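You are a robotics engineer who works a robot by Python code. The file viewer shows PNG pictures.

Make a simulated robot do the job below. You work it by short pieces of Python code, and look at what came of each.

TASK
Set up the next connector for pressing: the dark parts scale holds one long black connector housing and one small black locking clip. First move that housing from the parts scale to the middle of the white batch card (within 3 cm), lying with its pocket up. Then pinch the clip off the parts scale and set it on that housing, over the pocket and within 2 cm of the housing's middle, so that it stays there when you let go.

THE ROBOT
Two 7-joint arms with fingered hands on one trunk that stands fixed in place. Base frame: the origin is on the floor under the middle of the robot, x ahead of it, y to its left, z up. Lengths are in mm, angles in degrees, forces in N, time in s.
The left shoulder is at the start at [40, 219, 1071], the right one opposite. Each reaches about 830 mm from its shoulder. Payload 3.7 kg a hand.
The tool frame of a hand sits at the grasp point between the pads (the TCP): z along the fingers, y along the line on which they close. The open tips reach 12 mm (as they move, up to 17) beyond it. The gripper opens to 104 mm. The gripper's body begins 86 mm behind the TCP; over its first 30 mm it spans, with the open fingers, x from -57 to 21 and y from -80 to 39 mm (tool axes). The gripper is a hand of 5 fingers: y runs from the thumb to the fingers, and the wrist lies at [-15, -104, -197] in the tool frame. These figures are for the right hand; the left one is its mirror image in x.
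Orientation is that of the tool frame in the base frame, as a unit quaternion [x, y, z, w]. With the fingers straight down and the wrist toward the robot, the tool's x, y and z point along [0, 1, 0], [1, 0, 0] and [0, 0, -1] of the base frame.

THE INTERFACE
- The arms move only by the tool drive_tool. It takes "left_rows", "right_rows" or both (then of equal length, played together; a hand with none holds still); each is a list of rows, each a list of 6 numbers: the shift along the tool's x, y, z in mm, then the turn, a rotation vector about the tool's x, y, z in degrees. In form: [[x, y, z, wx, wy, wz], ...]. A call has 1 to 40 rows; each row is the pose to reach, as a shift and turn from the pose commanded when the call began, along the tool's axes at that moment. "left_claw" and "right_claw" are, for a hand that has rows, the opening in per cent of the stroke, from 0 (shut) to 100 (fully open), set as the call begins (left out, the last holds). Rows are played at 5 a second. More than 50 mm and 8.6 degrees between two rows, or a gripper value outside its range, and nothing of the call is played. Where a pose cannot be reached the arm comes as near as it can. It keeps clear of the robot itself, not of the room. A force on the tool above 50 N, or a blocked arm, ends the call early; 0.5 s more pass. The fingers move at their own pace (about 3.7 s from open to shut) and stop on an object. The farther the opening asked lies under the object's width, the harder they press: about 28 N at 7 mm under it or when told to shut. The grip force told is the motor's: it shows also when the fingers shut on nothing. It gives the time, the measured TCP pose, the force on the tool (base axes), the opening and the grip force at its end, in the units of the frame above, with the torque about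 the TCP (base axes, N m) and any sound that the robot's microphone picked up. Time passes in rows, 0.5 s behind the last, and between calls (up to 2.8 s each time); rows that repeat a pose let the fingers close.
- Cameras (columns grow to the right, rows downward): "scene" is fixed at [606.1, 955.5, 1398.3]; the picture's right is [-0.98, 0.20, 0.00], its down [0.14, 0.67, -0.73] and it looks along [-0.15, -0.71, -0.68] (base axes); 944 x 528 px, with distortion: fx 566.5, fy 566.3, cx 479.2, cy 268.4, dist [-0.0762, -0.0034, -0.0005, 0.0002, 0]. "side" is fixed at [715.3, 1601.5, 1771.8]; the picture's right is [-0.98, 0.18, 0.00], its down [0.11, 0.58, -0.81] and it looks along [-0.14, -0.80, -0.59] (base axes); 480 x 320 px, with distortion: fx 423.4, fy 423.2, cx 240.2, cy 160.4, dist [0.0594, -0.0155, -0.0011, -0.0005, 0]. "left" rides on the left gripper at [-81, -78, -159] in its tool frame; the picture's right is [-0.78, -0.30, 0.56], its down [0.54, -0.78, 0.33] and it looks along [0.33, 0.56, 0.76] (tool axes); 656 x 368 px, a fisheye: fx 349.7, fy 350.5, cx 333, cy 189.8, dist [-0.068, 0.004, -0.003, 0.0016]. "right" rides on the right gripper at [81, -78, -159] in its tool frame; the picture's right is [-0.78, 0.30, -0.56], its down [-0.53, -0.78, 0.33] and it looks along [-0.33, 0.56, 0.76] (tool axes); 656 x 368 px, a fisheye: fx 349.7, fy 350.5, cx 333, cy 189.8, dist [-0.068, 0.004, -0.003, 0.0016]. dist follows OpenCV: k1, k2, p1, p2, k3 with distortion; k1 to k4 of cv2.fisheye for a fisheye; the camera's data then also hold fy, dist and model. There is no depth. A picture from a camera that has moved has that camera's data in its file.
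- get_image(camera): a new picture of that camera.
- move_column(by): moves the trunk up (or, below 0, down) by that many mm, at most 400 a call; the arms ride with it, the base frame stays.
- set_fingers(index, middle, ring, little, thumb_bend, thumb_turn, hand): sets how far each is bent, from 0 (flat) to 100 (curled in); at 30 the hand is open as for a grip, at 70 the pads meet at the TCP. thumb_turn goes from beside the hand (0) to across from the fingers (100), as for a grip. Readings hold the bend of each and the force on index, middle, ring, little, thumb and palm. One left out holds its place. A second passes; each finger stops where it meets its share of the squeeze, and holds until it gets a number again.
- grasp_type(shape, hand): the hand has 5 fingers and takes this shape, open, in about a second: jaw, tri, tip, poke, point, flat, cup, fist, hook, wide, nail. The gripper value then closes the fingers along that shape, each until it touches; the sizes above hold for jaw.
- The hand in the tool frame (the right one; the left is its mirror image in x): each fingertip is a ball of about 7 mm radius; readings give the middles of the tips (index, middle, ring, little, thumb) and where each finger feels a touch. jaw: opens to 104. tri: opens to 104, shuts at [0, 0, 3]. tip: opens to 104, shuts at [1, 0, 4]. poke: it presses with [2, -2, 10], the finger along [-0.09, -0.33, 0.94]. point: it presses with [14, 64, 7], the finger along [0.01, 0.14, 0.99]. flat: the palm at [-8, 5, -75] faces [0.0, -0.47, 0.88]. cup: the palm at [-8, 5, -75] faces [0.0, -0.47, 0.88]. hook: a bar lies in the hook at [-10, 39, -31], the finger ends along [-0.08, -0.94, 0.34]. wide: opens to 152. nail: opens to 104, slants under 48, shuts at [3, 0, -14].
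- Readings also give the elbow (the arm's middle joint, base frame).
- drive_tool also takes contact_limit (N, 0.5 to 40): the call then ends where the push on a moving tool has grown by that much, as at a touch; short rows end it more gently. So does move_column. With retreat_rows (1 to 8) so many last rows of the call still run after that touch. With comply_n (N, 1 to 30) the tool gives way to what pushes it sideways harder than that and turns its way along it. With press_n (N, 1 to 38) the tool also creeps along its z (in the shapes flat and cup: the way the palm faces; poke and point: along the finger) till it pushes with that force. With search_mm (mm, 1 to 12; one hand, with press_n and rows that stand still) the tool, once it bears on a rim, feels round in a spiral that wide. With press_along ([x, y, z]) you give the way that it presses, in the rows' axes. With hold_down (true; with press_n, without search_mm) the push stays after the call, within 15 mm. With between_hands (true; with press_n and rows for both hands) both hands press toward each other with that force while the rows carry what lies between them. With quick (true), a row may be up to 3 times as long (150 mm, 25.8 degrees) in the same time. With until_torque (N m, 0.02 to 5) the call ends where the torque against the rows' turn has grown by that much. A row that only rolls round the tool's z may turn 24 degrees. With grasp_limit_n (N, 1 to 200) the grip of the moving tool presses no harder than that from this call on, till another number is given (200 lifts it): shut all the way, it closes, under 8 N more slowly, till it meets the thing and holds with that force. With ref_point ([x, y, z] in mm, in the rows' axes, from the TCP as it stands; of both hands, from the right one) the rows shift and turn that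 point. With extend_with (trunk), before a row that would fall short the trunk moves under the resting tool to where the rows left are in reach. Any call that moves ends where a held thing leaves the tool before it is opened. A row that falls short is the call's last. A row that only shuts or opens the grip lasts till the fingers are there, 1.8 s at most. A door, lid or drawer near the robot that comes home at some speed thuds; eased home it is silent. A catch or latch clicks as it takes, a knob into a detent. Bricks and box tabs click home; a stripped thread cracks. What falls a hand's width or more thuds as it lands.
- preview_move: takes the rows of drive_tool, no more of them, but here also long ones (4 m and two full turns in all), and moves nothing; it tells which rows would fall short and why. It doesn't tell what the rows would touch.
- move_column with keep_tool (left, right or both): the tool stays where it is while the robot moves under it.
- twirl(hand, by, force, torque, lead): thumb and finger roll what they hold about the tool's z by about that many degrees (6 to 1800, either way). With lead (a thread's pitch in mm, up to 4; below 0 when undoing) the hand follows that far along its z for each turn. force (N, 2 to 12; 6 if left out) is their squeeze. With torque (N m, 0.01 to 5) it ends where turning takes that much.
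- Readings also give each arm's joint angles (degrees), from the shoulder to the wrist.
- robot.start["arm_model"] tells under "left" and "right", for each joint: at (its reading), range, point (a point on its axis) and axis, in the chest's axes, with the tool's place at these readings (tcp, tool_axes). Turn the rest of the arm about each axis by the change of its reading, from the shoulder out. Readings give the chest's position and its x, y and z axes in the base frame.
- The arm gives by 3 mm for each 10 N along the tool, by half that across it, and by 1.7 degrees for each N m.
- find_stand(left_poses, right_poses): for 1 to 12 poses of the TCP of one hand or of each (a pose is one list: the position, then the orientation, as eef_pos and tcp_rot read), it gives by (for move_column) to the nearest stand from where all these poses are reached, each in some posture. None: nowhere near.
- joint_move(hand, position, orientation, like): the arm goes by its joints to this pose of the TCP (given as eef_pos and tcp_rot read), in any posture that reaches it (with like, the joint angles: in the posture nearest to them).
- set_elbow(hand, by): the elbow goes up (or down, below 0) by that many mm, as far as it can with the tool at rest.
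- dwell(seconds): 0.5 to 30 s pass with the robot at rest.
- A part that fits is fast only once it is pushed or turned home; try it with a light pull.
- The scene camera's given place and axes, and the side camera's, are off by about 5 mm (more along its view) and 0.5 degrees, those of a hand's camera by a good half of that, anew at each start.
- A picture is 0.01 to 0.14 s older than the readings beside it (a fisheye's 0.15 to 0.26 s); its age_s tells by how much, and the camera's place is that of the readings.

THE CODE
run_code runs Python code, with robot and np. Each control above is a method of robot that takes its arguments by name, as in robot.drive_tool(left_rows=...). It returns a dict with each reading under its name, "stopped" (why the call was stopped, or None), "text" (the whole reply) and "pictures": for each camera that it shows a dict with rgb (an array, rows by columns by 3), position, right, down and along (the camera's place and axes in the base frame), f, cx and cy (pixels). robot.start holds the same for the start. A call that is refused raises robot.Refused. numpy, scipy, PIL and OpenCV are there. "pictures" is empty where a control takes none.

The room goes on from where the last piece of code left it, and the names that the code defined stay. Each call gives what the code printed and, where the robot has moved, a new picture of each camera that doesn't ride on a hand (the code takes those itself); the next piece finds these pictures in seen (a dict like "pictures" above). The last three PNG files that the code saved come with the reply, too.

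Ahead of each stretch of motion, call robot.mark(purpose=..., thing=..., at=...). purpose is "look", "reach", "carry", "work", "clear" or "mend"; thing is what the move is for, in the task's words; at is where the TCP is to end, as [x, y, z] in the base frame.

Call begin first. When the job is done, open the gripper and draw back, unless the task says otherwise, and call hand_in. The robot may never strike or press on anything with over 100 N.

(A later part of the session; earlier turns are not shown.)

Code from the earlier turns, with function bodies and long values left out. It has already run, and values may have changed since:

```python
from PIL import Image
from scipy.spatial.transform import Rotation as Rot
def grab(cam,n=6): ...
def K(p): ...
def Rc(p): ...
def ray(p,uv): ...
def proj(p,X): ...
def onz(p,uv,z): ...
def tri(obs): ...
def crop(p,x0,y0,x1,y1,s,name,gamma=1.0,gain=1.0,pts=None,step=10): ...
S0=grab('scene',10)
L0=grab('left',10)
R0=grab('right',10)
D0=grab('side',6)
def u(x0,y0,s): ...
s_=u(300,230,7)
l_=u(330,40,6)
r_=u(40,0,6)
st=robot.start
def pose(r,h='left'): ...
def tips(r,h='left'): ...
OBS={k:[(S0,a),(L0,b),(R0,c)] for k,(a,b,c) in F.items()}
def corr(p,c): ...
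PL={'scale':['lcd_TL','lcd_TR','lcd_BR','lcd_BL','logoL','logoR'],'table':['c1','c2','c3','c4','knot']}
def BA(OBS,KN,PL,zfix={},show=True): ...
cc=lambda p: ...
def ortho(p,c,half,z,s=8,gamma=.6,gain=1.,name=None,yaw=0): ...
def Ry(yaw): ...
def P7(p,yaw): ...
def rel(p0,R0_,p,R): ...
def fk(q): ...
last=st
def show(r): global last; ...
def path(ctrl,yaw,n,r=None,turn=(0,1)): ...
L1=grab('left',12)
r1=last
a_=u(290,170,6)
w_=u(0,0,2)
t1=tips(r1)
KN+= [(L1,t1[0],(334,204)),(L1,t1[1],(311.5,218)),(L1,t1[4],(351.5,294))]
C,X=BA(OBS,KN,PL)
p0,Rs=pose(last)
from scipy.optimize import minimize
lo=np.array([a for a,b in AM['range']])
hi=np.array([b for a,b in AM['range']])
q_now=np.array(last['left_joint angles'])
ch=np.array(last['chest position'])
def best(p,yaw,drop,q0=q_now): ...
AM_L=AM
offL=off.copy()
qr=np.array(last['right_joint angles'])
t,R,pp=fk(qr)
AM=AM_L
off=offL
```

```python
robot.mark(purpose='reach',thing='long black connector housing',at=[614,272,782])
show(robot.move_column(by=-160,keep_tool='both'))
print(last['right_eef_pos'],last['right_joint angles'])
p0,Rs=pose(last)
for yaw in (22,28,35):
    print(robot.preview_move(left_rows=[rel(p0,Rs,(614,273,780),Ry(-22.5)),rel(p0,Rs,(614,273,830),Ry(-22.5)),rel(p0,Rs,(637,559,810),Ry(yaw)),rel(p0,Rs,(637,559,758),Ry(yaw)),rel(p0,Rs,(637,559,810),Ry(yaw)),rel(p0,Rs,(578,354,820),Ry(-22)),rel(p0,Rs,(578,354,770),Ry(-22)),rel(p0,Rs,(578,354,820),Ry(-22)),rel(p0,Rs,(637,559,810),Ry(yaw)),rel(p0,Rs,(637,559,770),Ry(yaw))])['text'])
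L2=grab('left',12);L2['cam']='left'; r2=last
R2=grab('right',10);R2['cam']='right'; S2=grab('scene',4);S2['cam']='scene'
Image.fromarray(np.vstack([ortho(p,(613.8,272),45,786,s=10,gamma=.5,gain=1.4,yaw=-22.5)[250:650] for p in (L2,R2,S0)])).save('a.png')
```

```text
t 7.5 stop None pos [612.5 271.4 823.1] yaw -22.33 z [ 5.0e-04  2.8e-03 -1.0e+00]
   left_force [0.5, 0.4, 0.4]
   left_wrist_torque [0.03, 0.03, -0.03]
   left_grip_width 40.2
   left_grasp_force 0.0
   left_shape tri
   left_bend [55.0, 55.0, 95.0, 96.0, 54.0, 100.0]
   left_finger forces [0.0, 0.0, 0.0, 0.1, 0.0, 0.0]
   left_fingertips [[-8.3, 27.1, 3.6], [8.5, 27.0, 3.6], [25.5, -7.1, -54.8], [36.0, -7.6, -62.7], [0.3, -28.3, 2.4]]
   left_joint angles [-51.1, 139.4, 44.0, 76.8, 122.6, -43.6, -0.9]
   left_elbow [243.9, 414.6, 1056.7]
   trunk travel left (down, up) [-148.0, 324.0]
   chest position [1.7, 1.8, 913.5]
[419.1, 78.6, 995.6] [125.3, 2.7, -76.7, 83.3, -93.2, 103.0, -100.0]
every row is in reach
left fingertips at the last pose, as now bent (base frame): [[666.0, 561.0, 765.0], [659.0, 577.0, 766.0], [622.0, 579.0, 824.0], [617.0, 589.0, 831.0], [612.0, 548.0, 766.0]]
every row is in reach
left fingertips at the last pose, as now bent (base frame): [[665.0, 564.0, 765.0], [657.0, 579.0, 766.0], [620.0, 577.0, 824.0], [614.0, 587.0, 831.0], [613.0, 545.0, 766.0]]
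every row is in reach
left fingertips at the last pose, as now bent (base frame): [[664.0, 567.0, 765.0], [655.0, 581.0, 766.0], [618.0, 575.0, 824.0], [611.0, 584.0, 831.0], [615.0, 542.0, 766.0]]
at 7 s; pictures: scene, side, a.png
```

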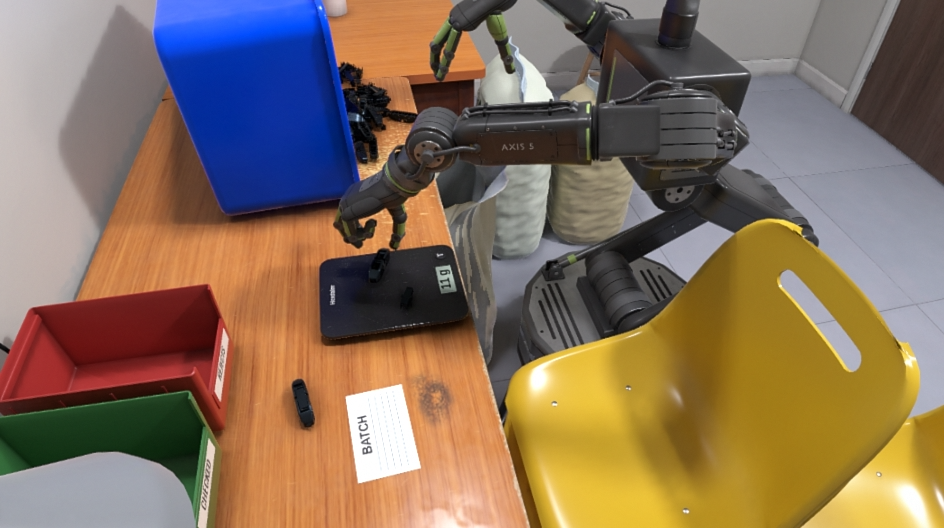

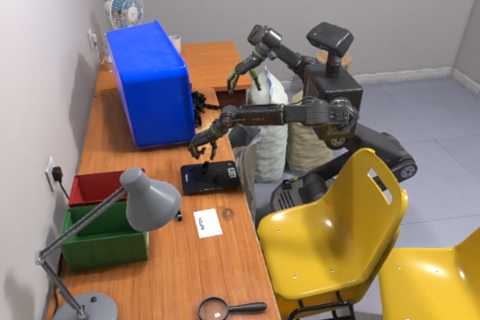

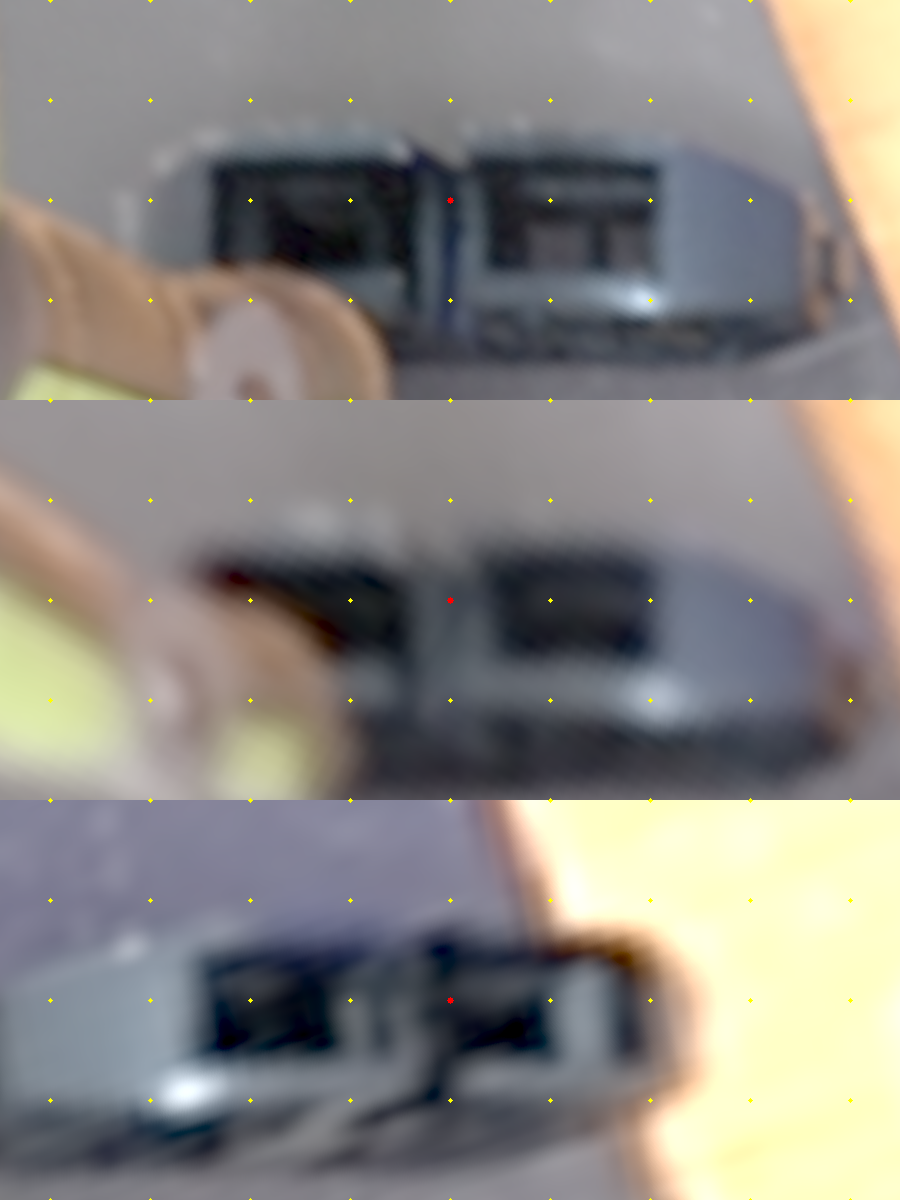

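```python
goal=[613.7,273.7,781]
robot.mark(purpose='reach',thing='long black connector housing',at=goal)
show(robot.drive_tool(left_rows=path([goal],-22.7,5)))
L3=grab('left',8);L3['cam']='left'; r3=last
show(robot.drive_tool(left_rows=[[0]*6],left_claw=0,grasp_limit_n=9))
L4=grab('left',8);L4['cam']='left'; r4=last
crop(L3,270,160,450,340,5,'a.png',0.55,pts=proj(cc(L3),tips(r3)))
crop(L4,270,160,450,340,5,'l.png',0.55,pts=proj(cc(L4),tips(r4)))
```

```text
t 8.8 stop None pos [614.  272.8 781. ] yaw -23.0 z [ 0.  0. -1.]
   left_force [-0.5, 0.6, -0.1]
   left_wrist_torque [-0.01, 0.0, 0.0]
   left_grip_width 40.2
   left_grasp_force 0.0
   left_shape tri
   left_bend [55.0, 55.0, 95.0, 96.0, 54.0, 100.0]
   left_finger forces [0.0, 0.0, 0.1, 0.0, 0.1, 0.1]
   left_fingertips [[-8.3, 27.1, 3.6], [8.5, 27.0, 3.6], [25.5, -7.1, -54.8], [36.0, -7.6, -62.7], [0.3, -28.3, 2.4]]
   left_joint angles [-54.9, 138.5, 42.9, 78.6, 120.7, -38.6, -0.8]
   left_elbow [251.9, 417.5, 1041.0]
   left joints allow a turn about the tool's z of [40.0, -70.0]
   trunk travel left (down, up) [-148.0, 324.0]
   chest position [1.7, 1.8, 913.5]
t 10.9 stop None pos [614.  272.8 781.1] yaw -23.0 z [ 0.  0. -1.]
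   left_force [0.4, 0.4, 0.4]
   left_mean force [-0.2, 0.12, 0.01]
   left_wrist_torque [-0.01, -0.02, -0.01]
   left_grip_width 13.2
   left_grasp_force 9.1
   left_shape tri
   left_bend [66.0, 66.0, 98.0, 99.0, 63.0, 100.0]
   left_finger forces [4.5, 3.3, 0.1, 0.1, 7.8, 0.0]
   left_fingertips [[-9.5, 10.6, 3.8], [8.7, 13.1, 4.3], [25.2, -7.1, -60.3], [35.9, -7.5, -65.7], [-0.3, -17.2, 3.0]]
   left_touch [[-9.3, 5.8, 4.0], [8.8, 8.5, 4.2], None, None, [0.4, -10.4, 3.4]]
   left_joint angles [-54.9, 138.5, 42.9, 78.6, 120.7, -38.6, -0.8]
   left_elbow [251.9, 417.5, 1041.0]
   left joints allow a turn about the tool's z of [40.0, -70.0]
   trunk travel left (down, up) [-148.0, 324.0]
   chest position [1.7, 1.8, 913.5]
at 11 s; pictures: scene, side, a.png, l.png
```

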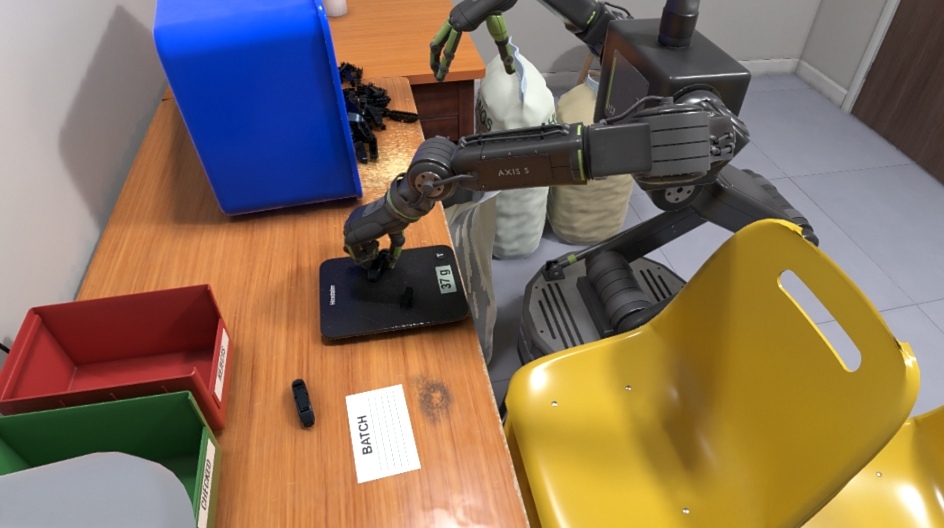

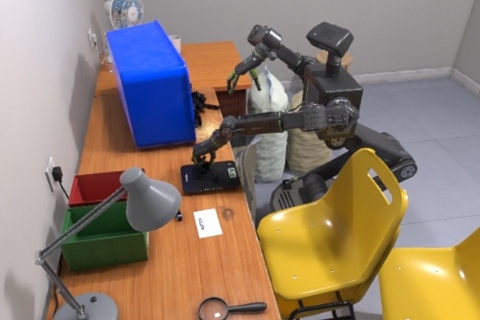

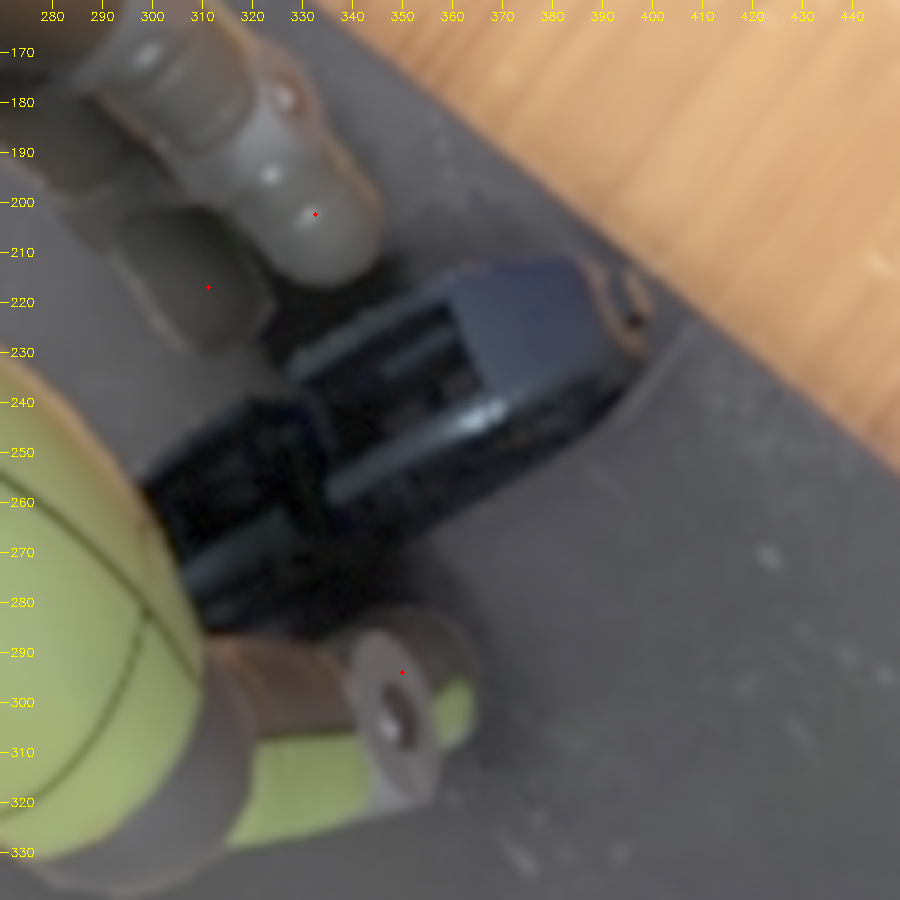

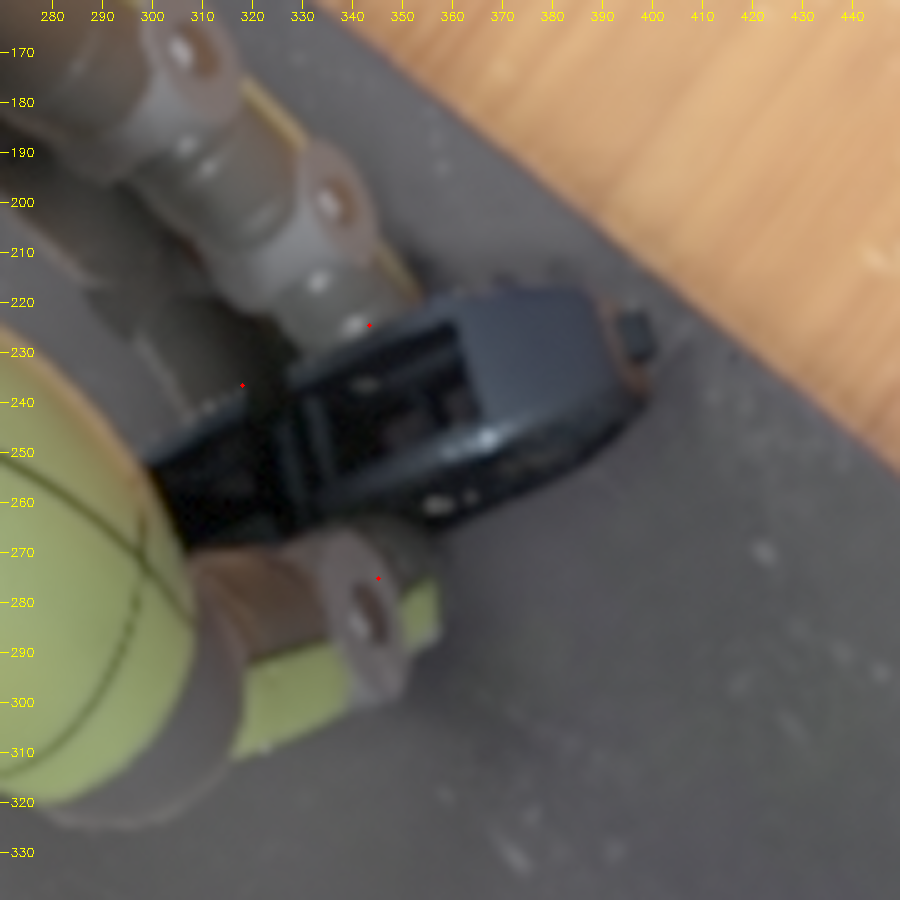

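```python
card=np.mean([X[k] for k in('c1','c2','c3','c4')],0); print(card)
goal=[638,557.5,771]
rows=path([(614,272.8,865),(638,557.5,850),goal],26,15,turn=(.08,.9))
pv=robot.preview_move(left_rows=rows)['text']; print(pv)
assert pv.startswith('every')
robot.mark(purpose='carry',thing='long black connector housing',at=[638,557.5,762.5])
show(robot.drive_tool(left_rows=rows))
L5=grab('left',8);L5['cam']='left'; r5=last; S5=grab('scene',4);S5['cam']='scene'
crop(L5,0,0,656,368,2,'l.png',0.7,step=50)
crop(L5,270,160,450,340,5,'a.png',0.55,pts=proj(cc(L5),tips(r5)))
```

```text
[638.51467485 557.92878177 748.18034608]
every row is in reach
left fingertips at the last pose, as now bent (base frame): [[651.0, 555.0, 766.0], [645.0, 572.0, 766.0], [620.0, 578.0, 830.0], [614.0, 587.0, 836.0], [622.0, 550.0, 767.0]]
t 14.4 stop None pos [636.2 557.9 768.8] yaw 25.99 z [-4.5e-03  4.0e-04 -1.0e+00]
   left_force [0.2, 0.4, -0.5]
   left_wrist_torque [0.01, 0.02, -0.04]
   left_grip_width 12.9
   left_grasp_force 8.9
   left_shape tri
   left_bend [67.0, 66.0, 100.0, 100.0, 63.0, 100.0]
   left_finger forces [4.4, 3.4, 0.0, 0.0, 8.0, 0.1]
   left_fingertips [[-9.5, 10.6, 3.8], [8.3, 13.2, 4.4], [25.3, -4.2, -65.2], [37.1, -5.9, -70.0], [-0.3, -17.2, 3.0]]
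   left_touch [[-9.3, 5.8, 4.3], [9.0, 6.8, 3.9], None, None, [0.0, -11.3, 3.1]]
   left_joint angles [-64.3, 135.4, 34.6, 41.9, 119.9, -45.5, 15.7]
   left_elbow [257.0, 436.4, 998.3]
   left joints allow a turn about the tool's z of [10.0, -30.0]
   trunk travel left (down, up) [-148.0, 324.0]
   chest position [1.5, 2.4, 911.9]
at 14 s; pictures: scene, side, l.png, a.png
```

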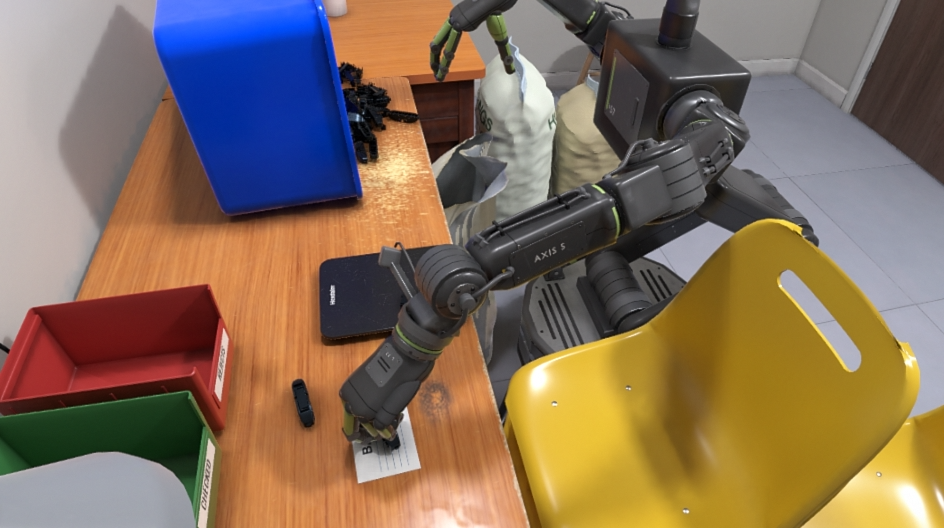

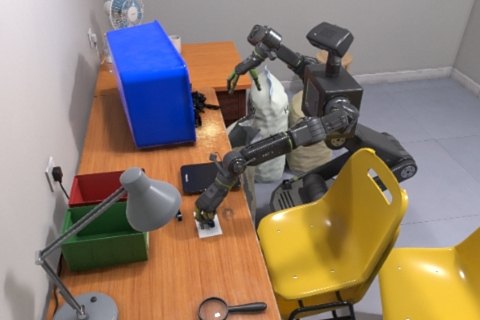

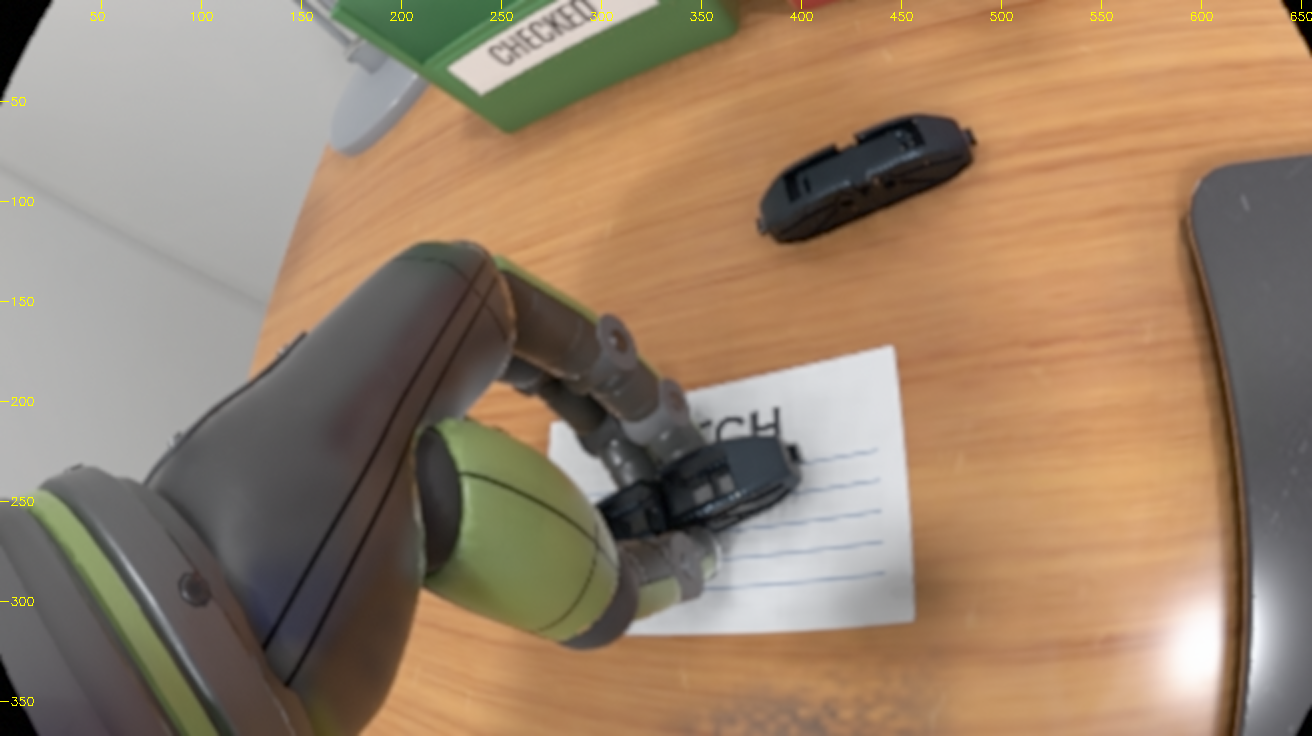

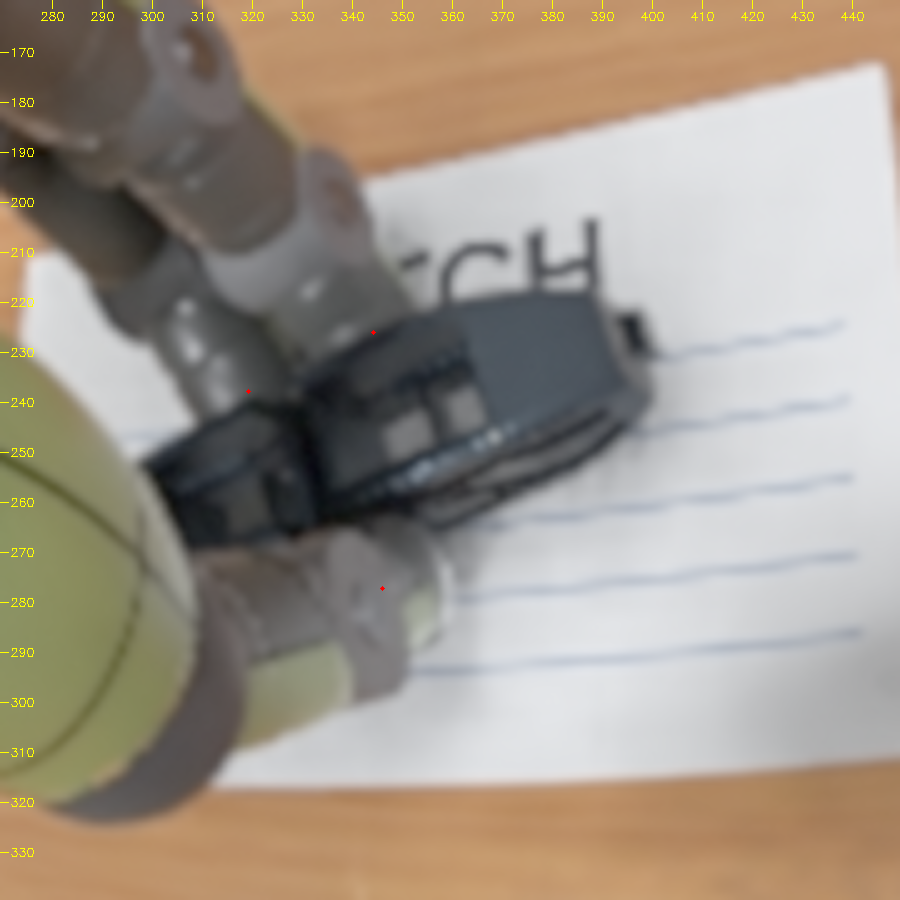

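```python
L5=grab('left',20);L5['cam']='left'
crop(L5,365,40,500,135,9,'r.png',0.5,gain=1.5)
rows=[[0,0,z,0,0,0] for z in (2,4,5.2,6.2,7.1,8,8.9,9.8)]
print(robot.preview_move(left_rows=rows)['text'])
show(robot.drive_tool(left_rows=rows,contact_limit=2.5))
L6=grab('left',8);L6['cam']='left'; r6=last
crop(L6,270,160,470,340,5,'a.png',0.55,pts=proj(cc(L6),np.r_[tips(r6),[X['c1'],X['c4'],X['c3']]]))
```

```text
every row is in reach
left fingertips at the last pose, as now bent (base frame): [[651.0, 555.0, 756.0], [645.0, 571.0, 756.0], [621.0, 578.0, 825.0], [616.0, 589.0, 830.0], [622.0, 550.0, 757.0]]
t 16.4 stop stopped in row 7 (left hand): the force on the tool changed by as much as was asked; the commanded pose now lies on the row's line, as far along as the tool got pos [637.7 559.4 763.5] yaw 25.99 z [-4.5e-03  4.0e-04 -1.0e+00]
   left_force [0.1, 0.4, 0.7]
   left_wrist_torque [0.0, 0.0, 0.0]
   left_grip_width 13.1
   left_grasp_force 8.9
   left_shape tri
   left_bend [66.0, 66.0, 100.0, 100.0, 63.0, 100.0]
   left_finger forces [5.4, 3.5, 0.0, 0.0, 8.7, 0.0]
   left_fingertips [[-9.5, 10.6, 3.8], [8.1, 12.2, 3.5], [25.3, -4.2, -65.2], [36.7, -5.5, -71.3], [-1.5, -17.1, 2.5]]
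   left_touch [[-9.0, 6.1, 3.5], [8.8, 7.1, 3.7], None, None, [-1.5, -11.3, 3.2]]
   left_joint angles [-64.8, 135.3, 34.7, 42.0, 119.8, -44.9, 15.7]
   left_elbow [256.6, 432.3, 996.7]
   left joints allow a turn about the tool's z of [10.0, -30.0]
   trunk travel left (down, up) [-150.0, 321.0]
   chest position [1.4, 2.3, 911.9]
   stopped in row 7 (left hand) the force on the tool changed by as much as was asked; the commanded pose now lies on the row's line, as far along as the tool got
at 16 s; pictures: scene, side, r.png, a.png
```

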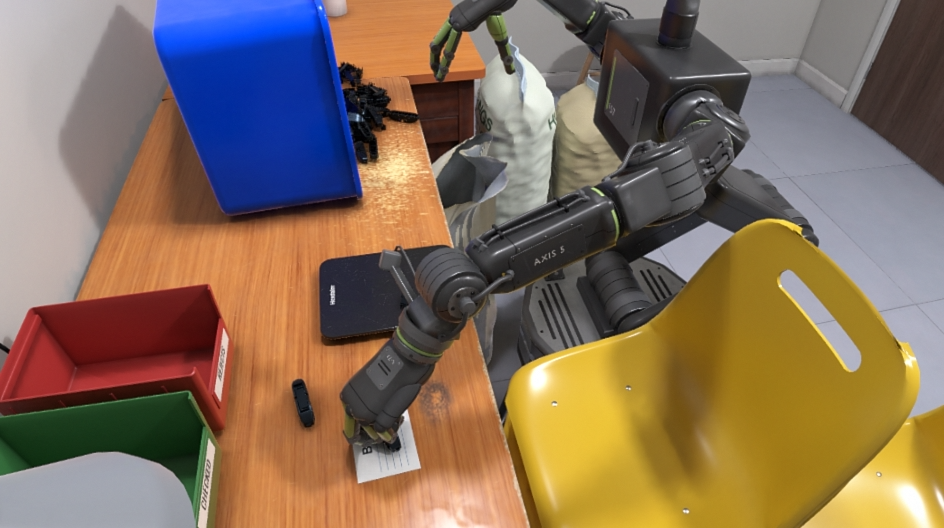

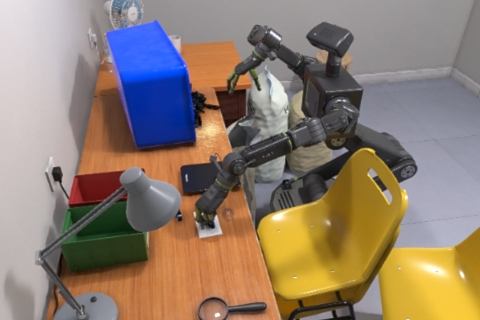

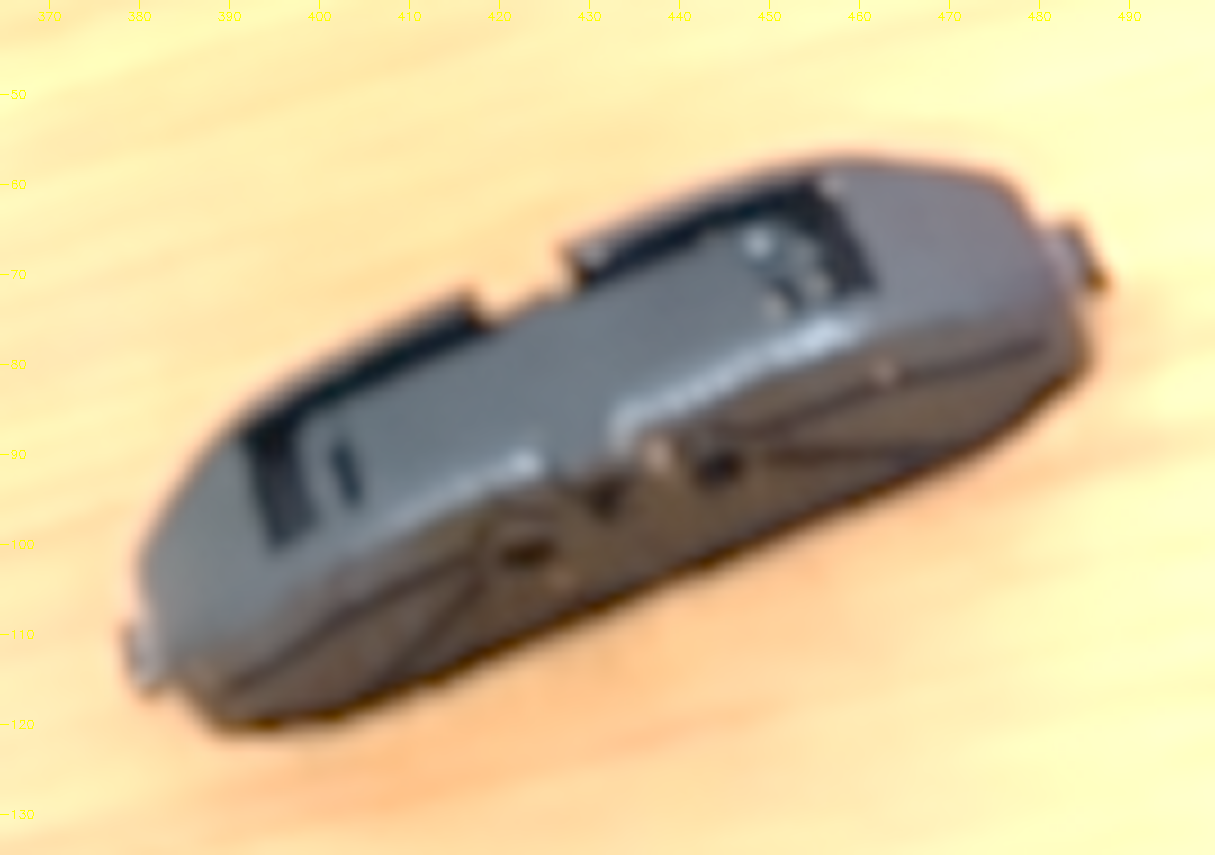

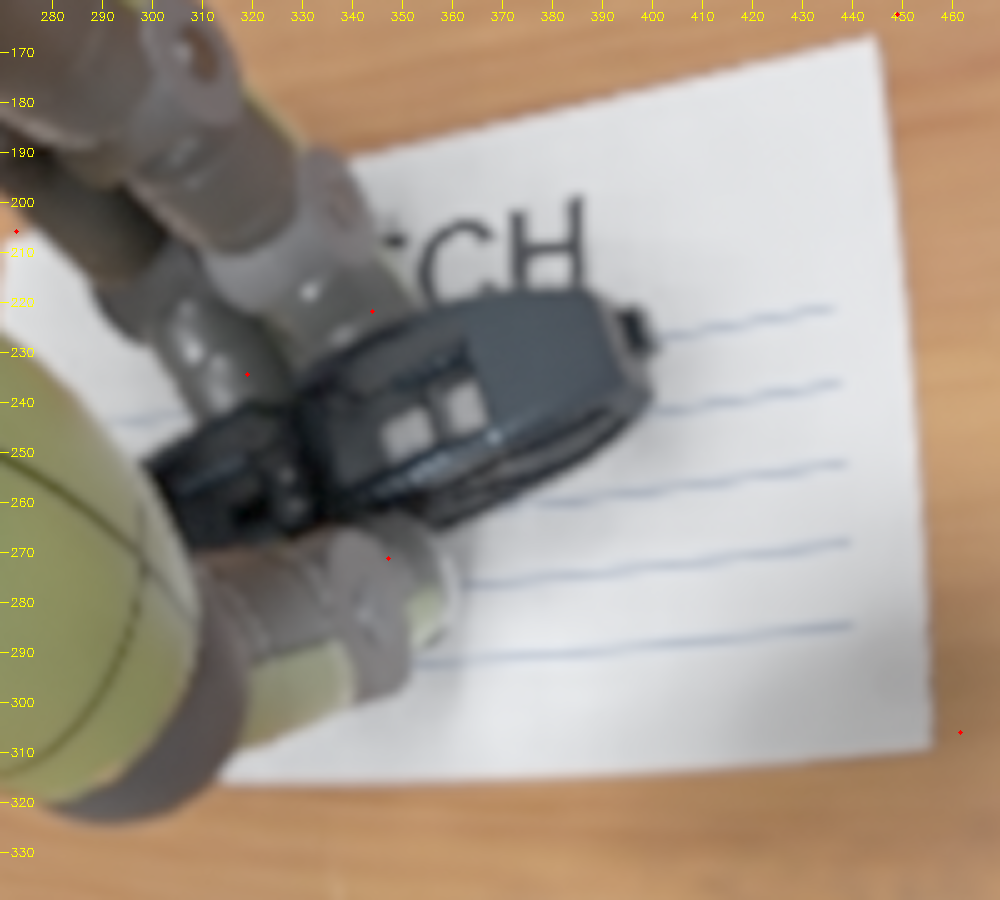

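```python
goal=[636,555,806]
robot.mark(purpose='clear',thing='long black connector housing',at=goal)
show(robot.drive_tool(left_rows=[[0]*6],left_claw=31))
L7=grab('left',16);L7['cam']='left'; r7=last
show(robot.drive_tool(left_rows=path([(637.7,559.4,792),goal],26,4)))
L8=grab('left',20);L8['cam']='left'; r8=last; S8=grab('scene',4);S8['cam']='scene'
crop(L7,270,160,470,340,5,'a.png',0.55,pts=proj(cc(L7),np.r_[tips(r7),[X['c1'],X['c4'],X['c3']]]))
crop(L8,280,170,490,350,6,'l.png',0.55,pts=proj(cc(L8),np.r_[tips(r8),[X['c1'],X['c4'],X['c3']]]))
R8=grab('right',24);R8['cam']='right'
crop(R8,85,42,130,92,18,'r.png',0.7,gain=2.5)
```

```text
t 17.9 stop None pos [637.7 558.1 763.9] yaw 25.99 z [-4.5e-03  4.0e-04 -1.0e+00]
   left_force [0.2, 0.4, -0.1]
   left_mean force [0.0, -0.23, 0.33]
   left_wrist_torque [-0.01, 0.03, 0.03]
   left_grip_width 32.3
   left_grasp_force 0.0
   left_shape tri
   left_bend [57.0, 58.0, 96.0, 97.0, 58.0, 100.0]
   left_finger forces [0.1, 0.0, 0.0, 0.0, 0.0, 0.1]
   left_fingertips [[-8.2, 23.1, 3.7], [7.7, 23.0, 4.5], [24.9, -6.1, -56.6], [37.4, -7.8, -62.6], [-0.4, -24.1, 2.9]]
   left_joint angles [-64.8, 135.2, 34.7, 42.1, 119.8, -44.8, 15.8]
   left_elbow [258.8, 436.2, 997.9]
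   left joints allow a turn about the tool's z of [10.0, -30.0]
   trunk travel left (down, up) [-150.0, 321.0]
   chest position [1.5, 2.4, 911.9]
t 19.1 stop None pos [635.  554.4 804.4] yaw 25.99 z [ 0.0051 -0.0032 -1.    ]
   left_force [-0.4, -0.7, 0.0]
   left_wrist_torque [0.02, -0.02, -0.02]
   left_grip_width 32.2
   left_grasp_force 0.1
   left_shape tri
   left_bend [58.0, 58.0, 95.0, 96.0, 58.0, 100.0]
   left_finger forces [0.0, 0.0, 0.0, 0.1, 0.0, 0.0]
   left_fingertips [[-8.2, 23.1, 3.7], [7.7, 23.0, 4.5], [24.9, -7.3, -55.6], [38.2, -8.9, -61.8], [-0.4, -24.1, 2.9]]
   left_joint angles [-60.4, 135.7, 35.1, 41.6, 119.3, -49.2, 15.3]
   left_elbow [251.4, 432.1, 1013.5]
   left joints allow a turn about the tool's z of [20.0, -40.0]
   trunk travel left (down, up) [-150.0, 321.0]
   chest position [1.4, 2.3, 911.9]
at 19 s; pictures: scene, side, a.png, l.png, r.png
```

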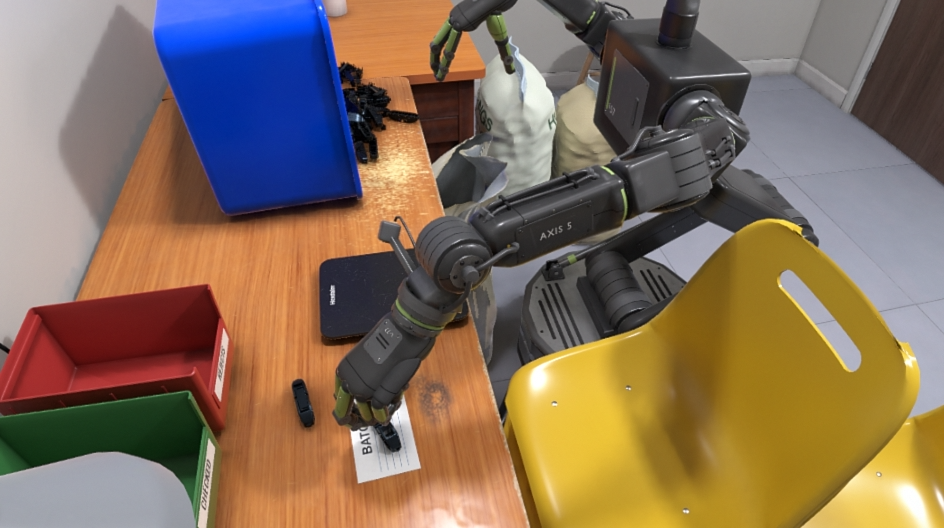

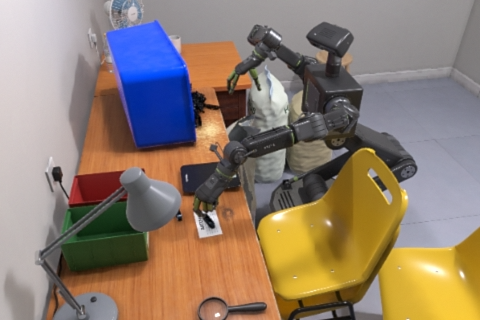

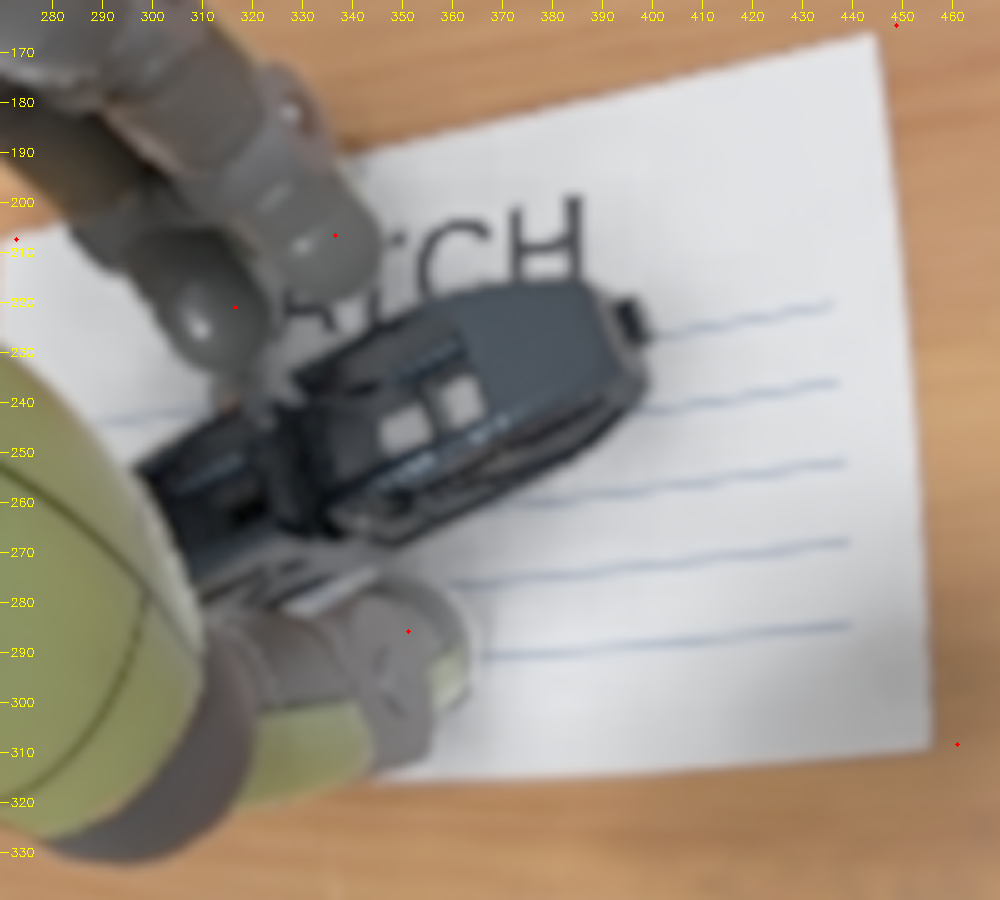

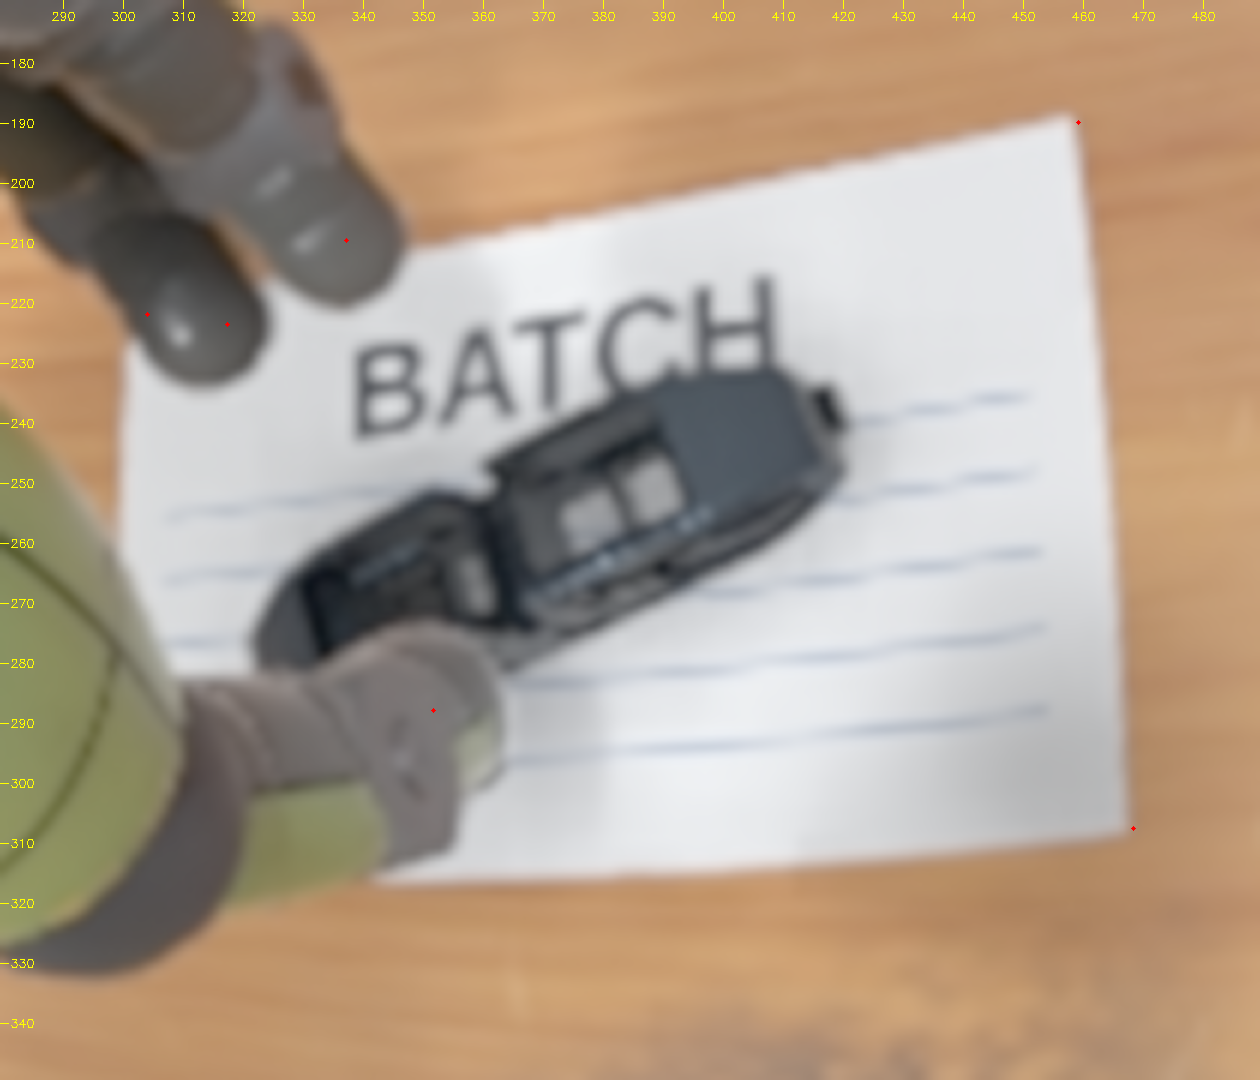

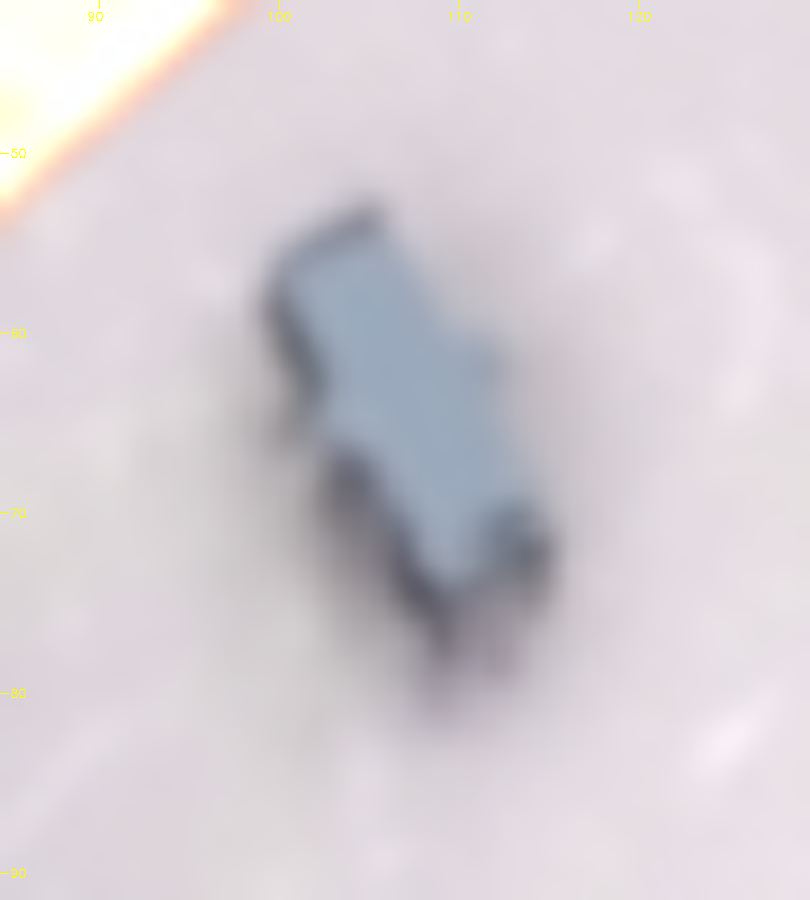

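```python
goal=[578.5,360,799]
rows=path([(620,510,830),(580,385,835),goal],-22.5,11,turn=(0,.92))
pv=robot.preview_move(left_rows=rows)['text']; print(pv)
assert pv.startswith('every')
robot.mark(purpose='reach',thing='small black locking clip',at=[578.5,353.5,778])
show(robot.drive_tool(left_rows=rows))
L9=grab('left',30);L9['cam']='left'; r9=last; S9=grab('scene',6);S9['cam']='scene'
crop(L9,0,0,656,368,2,'l.png',0.7,step=50)
crop(L9,310,210,420,300,11,'a.png',0.7,gain=2.6)
crop(S9,335,370,435,495,8,'r.png',0.5)
```

```text
every row is in reach
left fingertips at the last pose, as now bent (base frame): [[598.0, 344.0, 796.0], [604.0, 359.0, 796.0], [582.0, 386.0, 856.0], [585.0, 398.0, 862.0], [557.0, 370.0, 797.0]]
t 21.8 stop None pos [578.8 361.1 800.8] yaw -22.17 z [ 6.0e-04 -4.4e-03 -1.0e+00]
   left_force [-0.4, -0.3, -0.6]
   left_wrist_torque [0.0, 0.03, -0.01]
   left_grip_width 32.2
   left_grasp_force 0.1
   left_shape tri
   left_bend [58.0, 58.0, 95.0, 96.0, 58.0, 100.0]
   left_finger forces [0.0, 0.1, 0.0, 0.0, 0.0, 0.0]
   left_fingertips [[-8.2, 23.1, 3.7], [9.1, 22.7, 4.8], [24.9, -7.3, -55.6], [38.2, -8.9, -61.8], [-0.4, -24.1, 2.9]]
   left_joint angles [-50.3, 125.4, 44.2, 79.7, 119.8, -46.4, -10.2]
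   left_elbow [199.3, 470.7, 1030.5]
   left joints allow a turn about the tool's z of [50.0, -110.0]
   trunk travel left (down, up) [-150.0, 321.0]
   chest position [1.3, 2.1, 911.9]
at 22 s; pictures: scene, side, l.png, a.png, r.png
```

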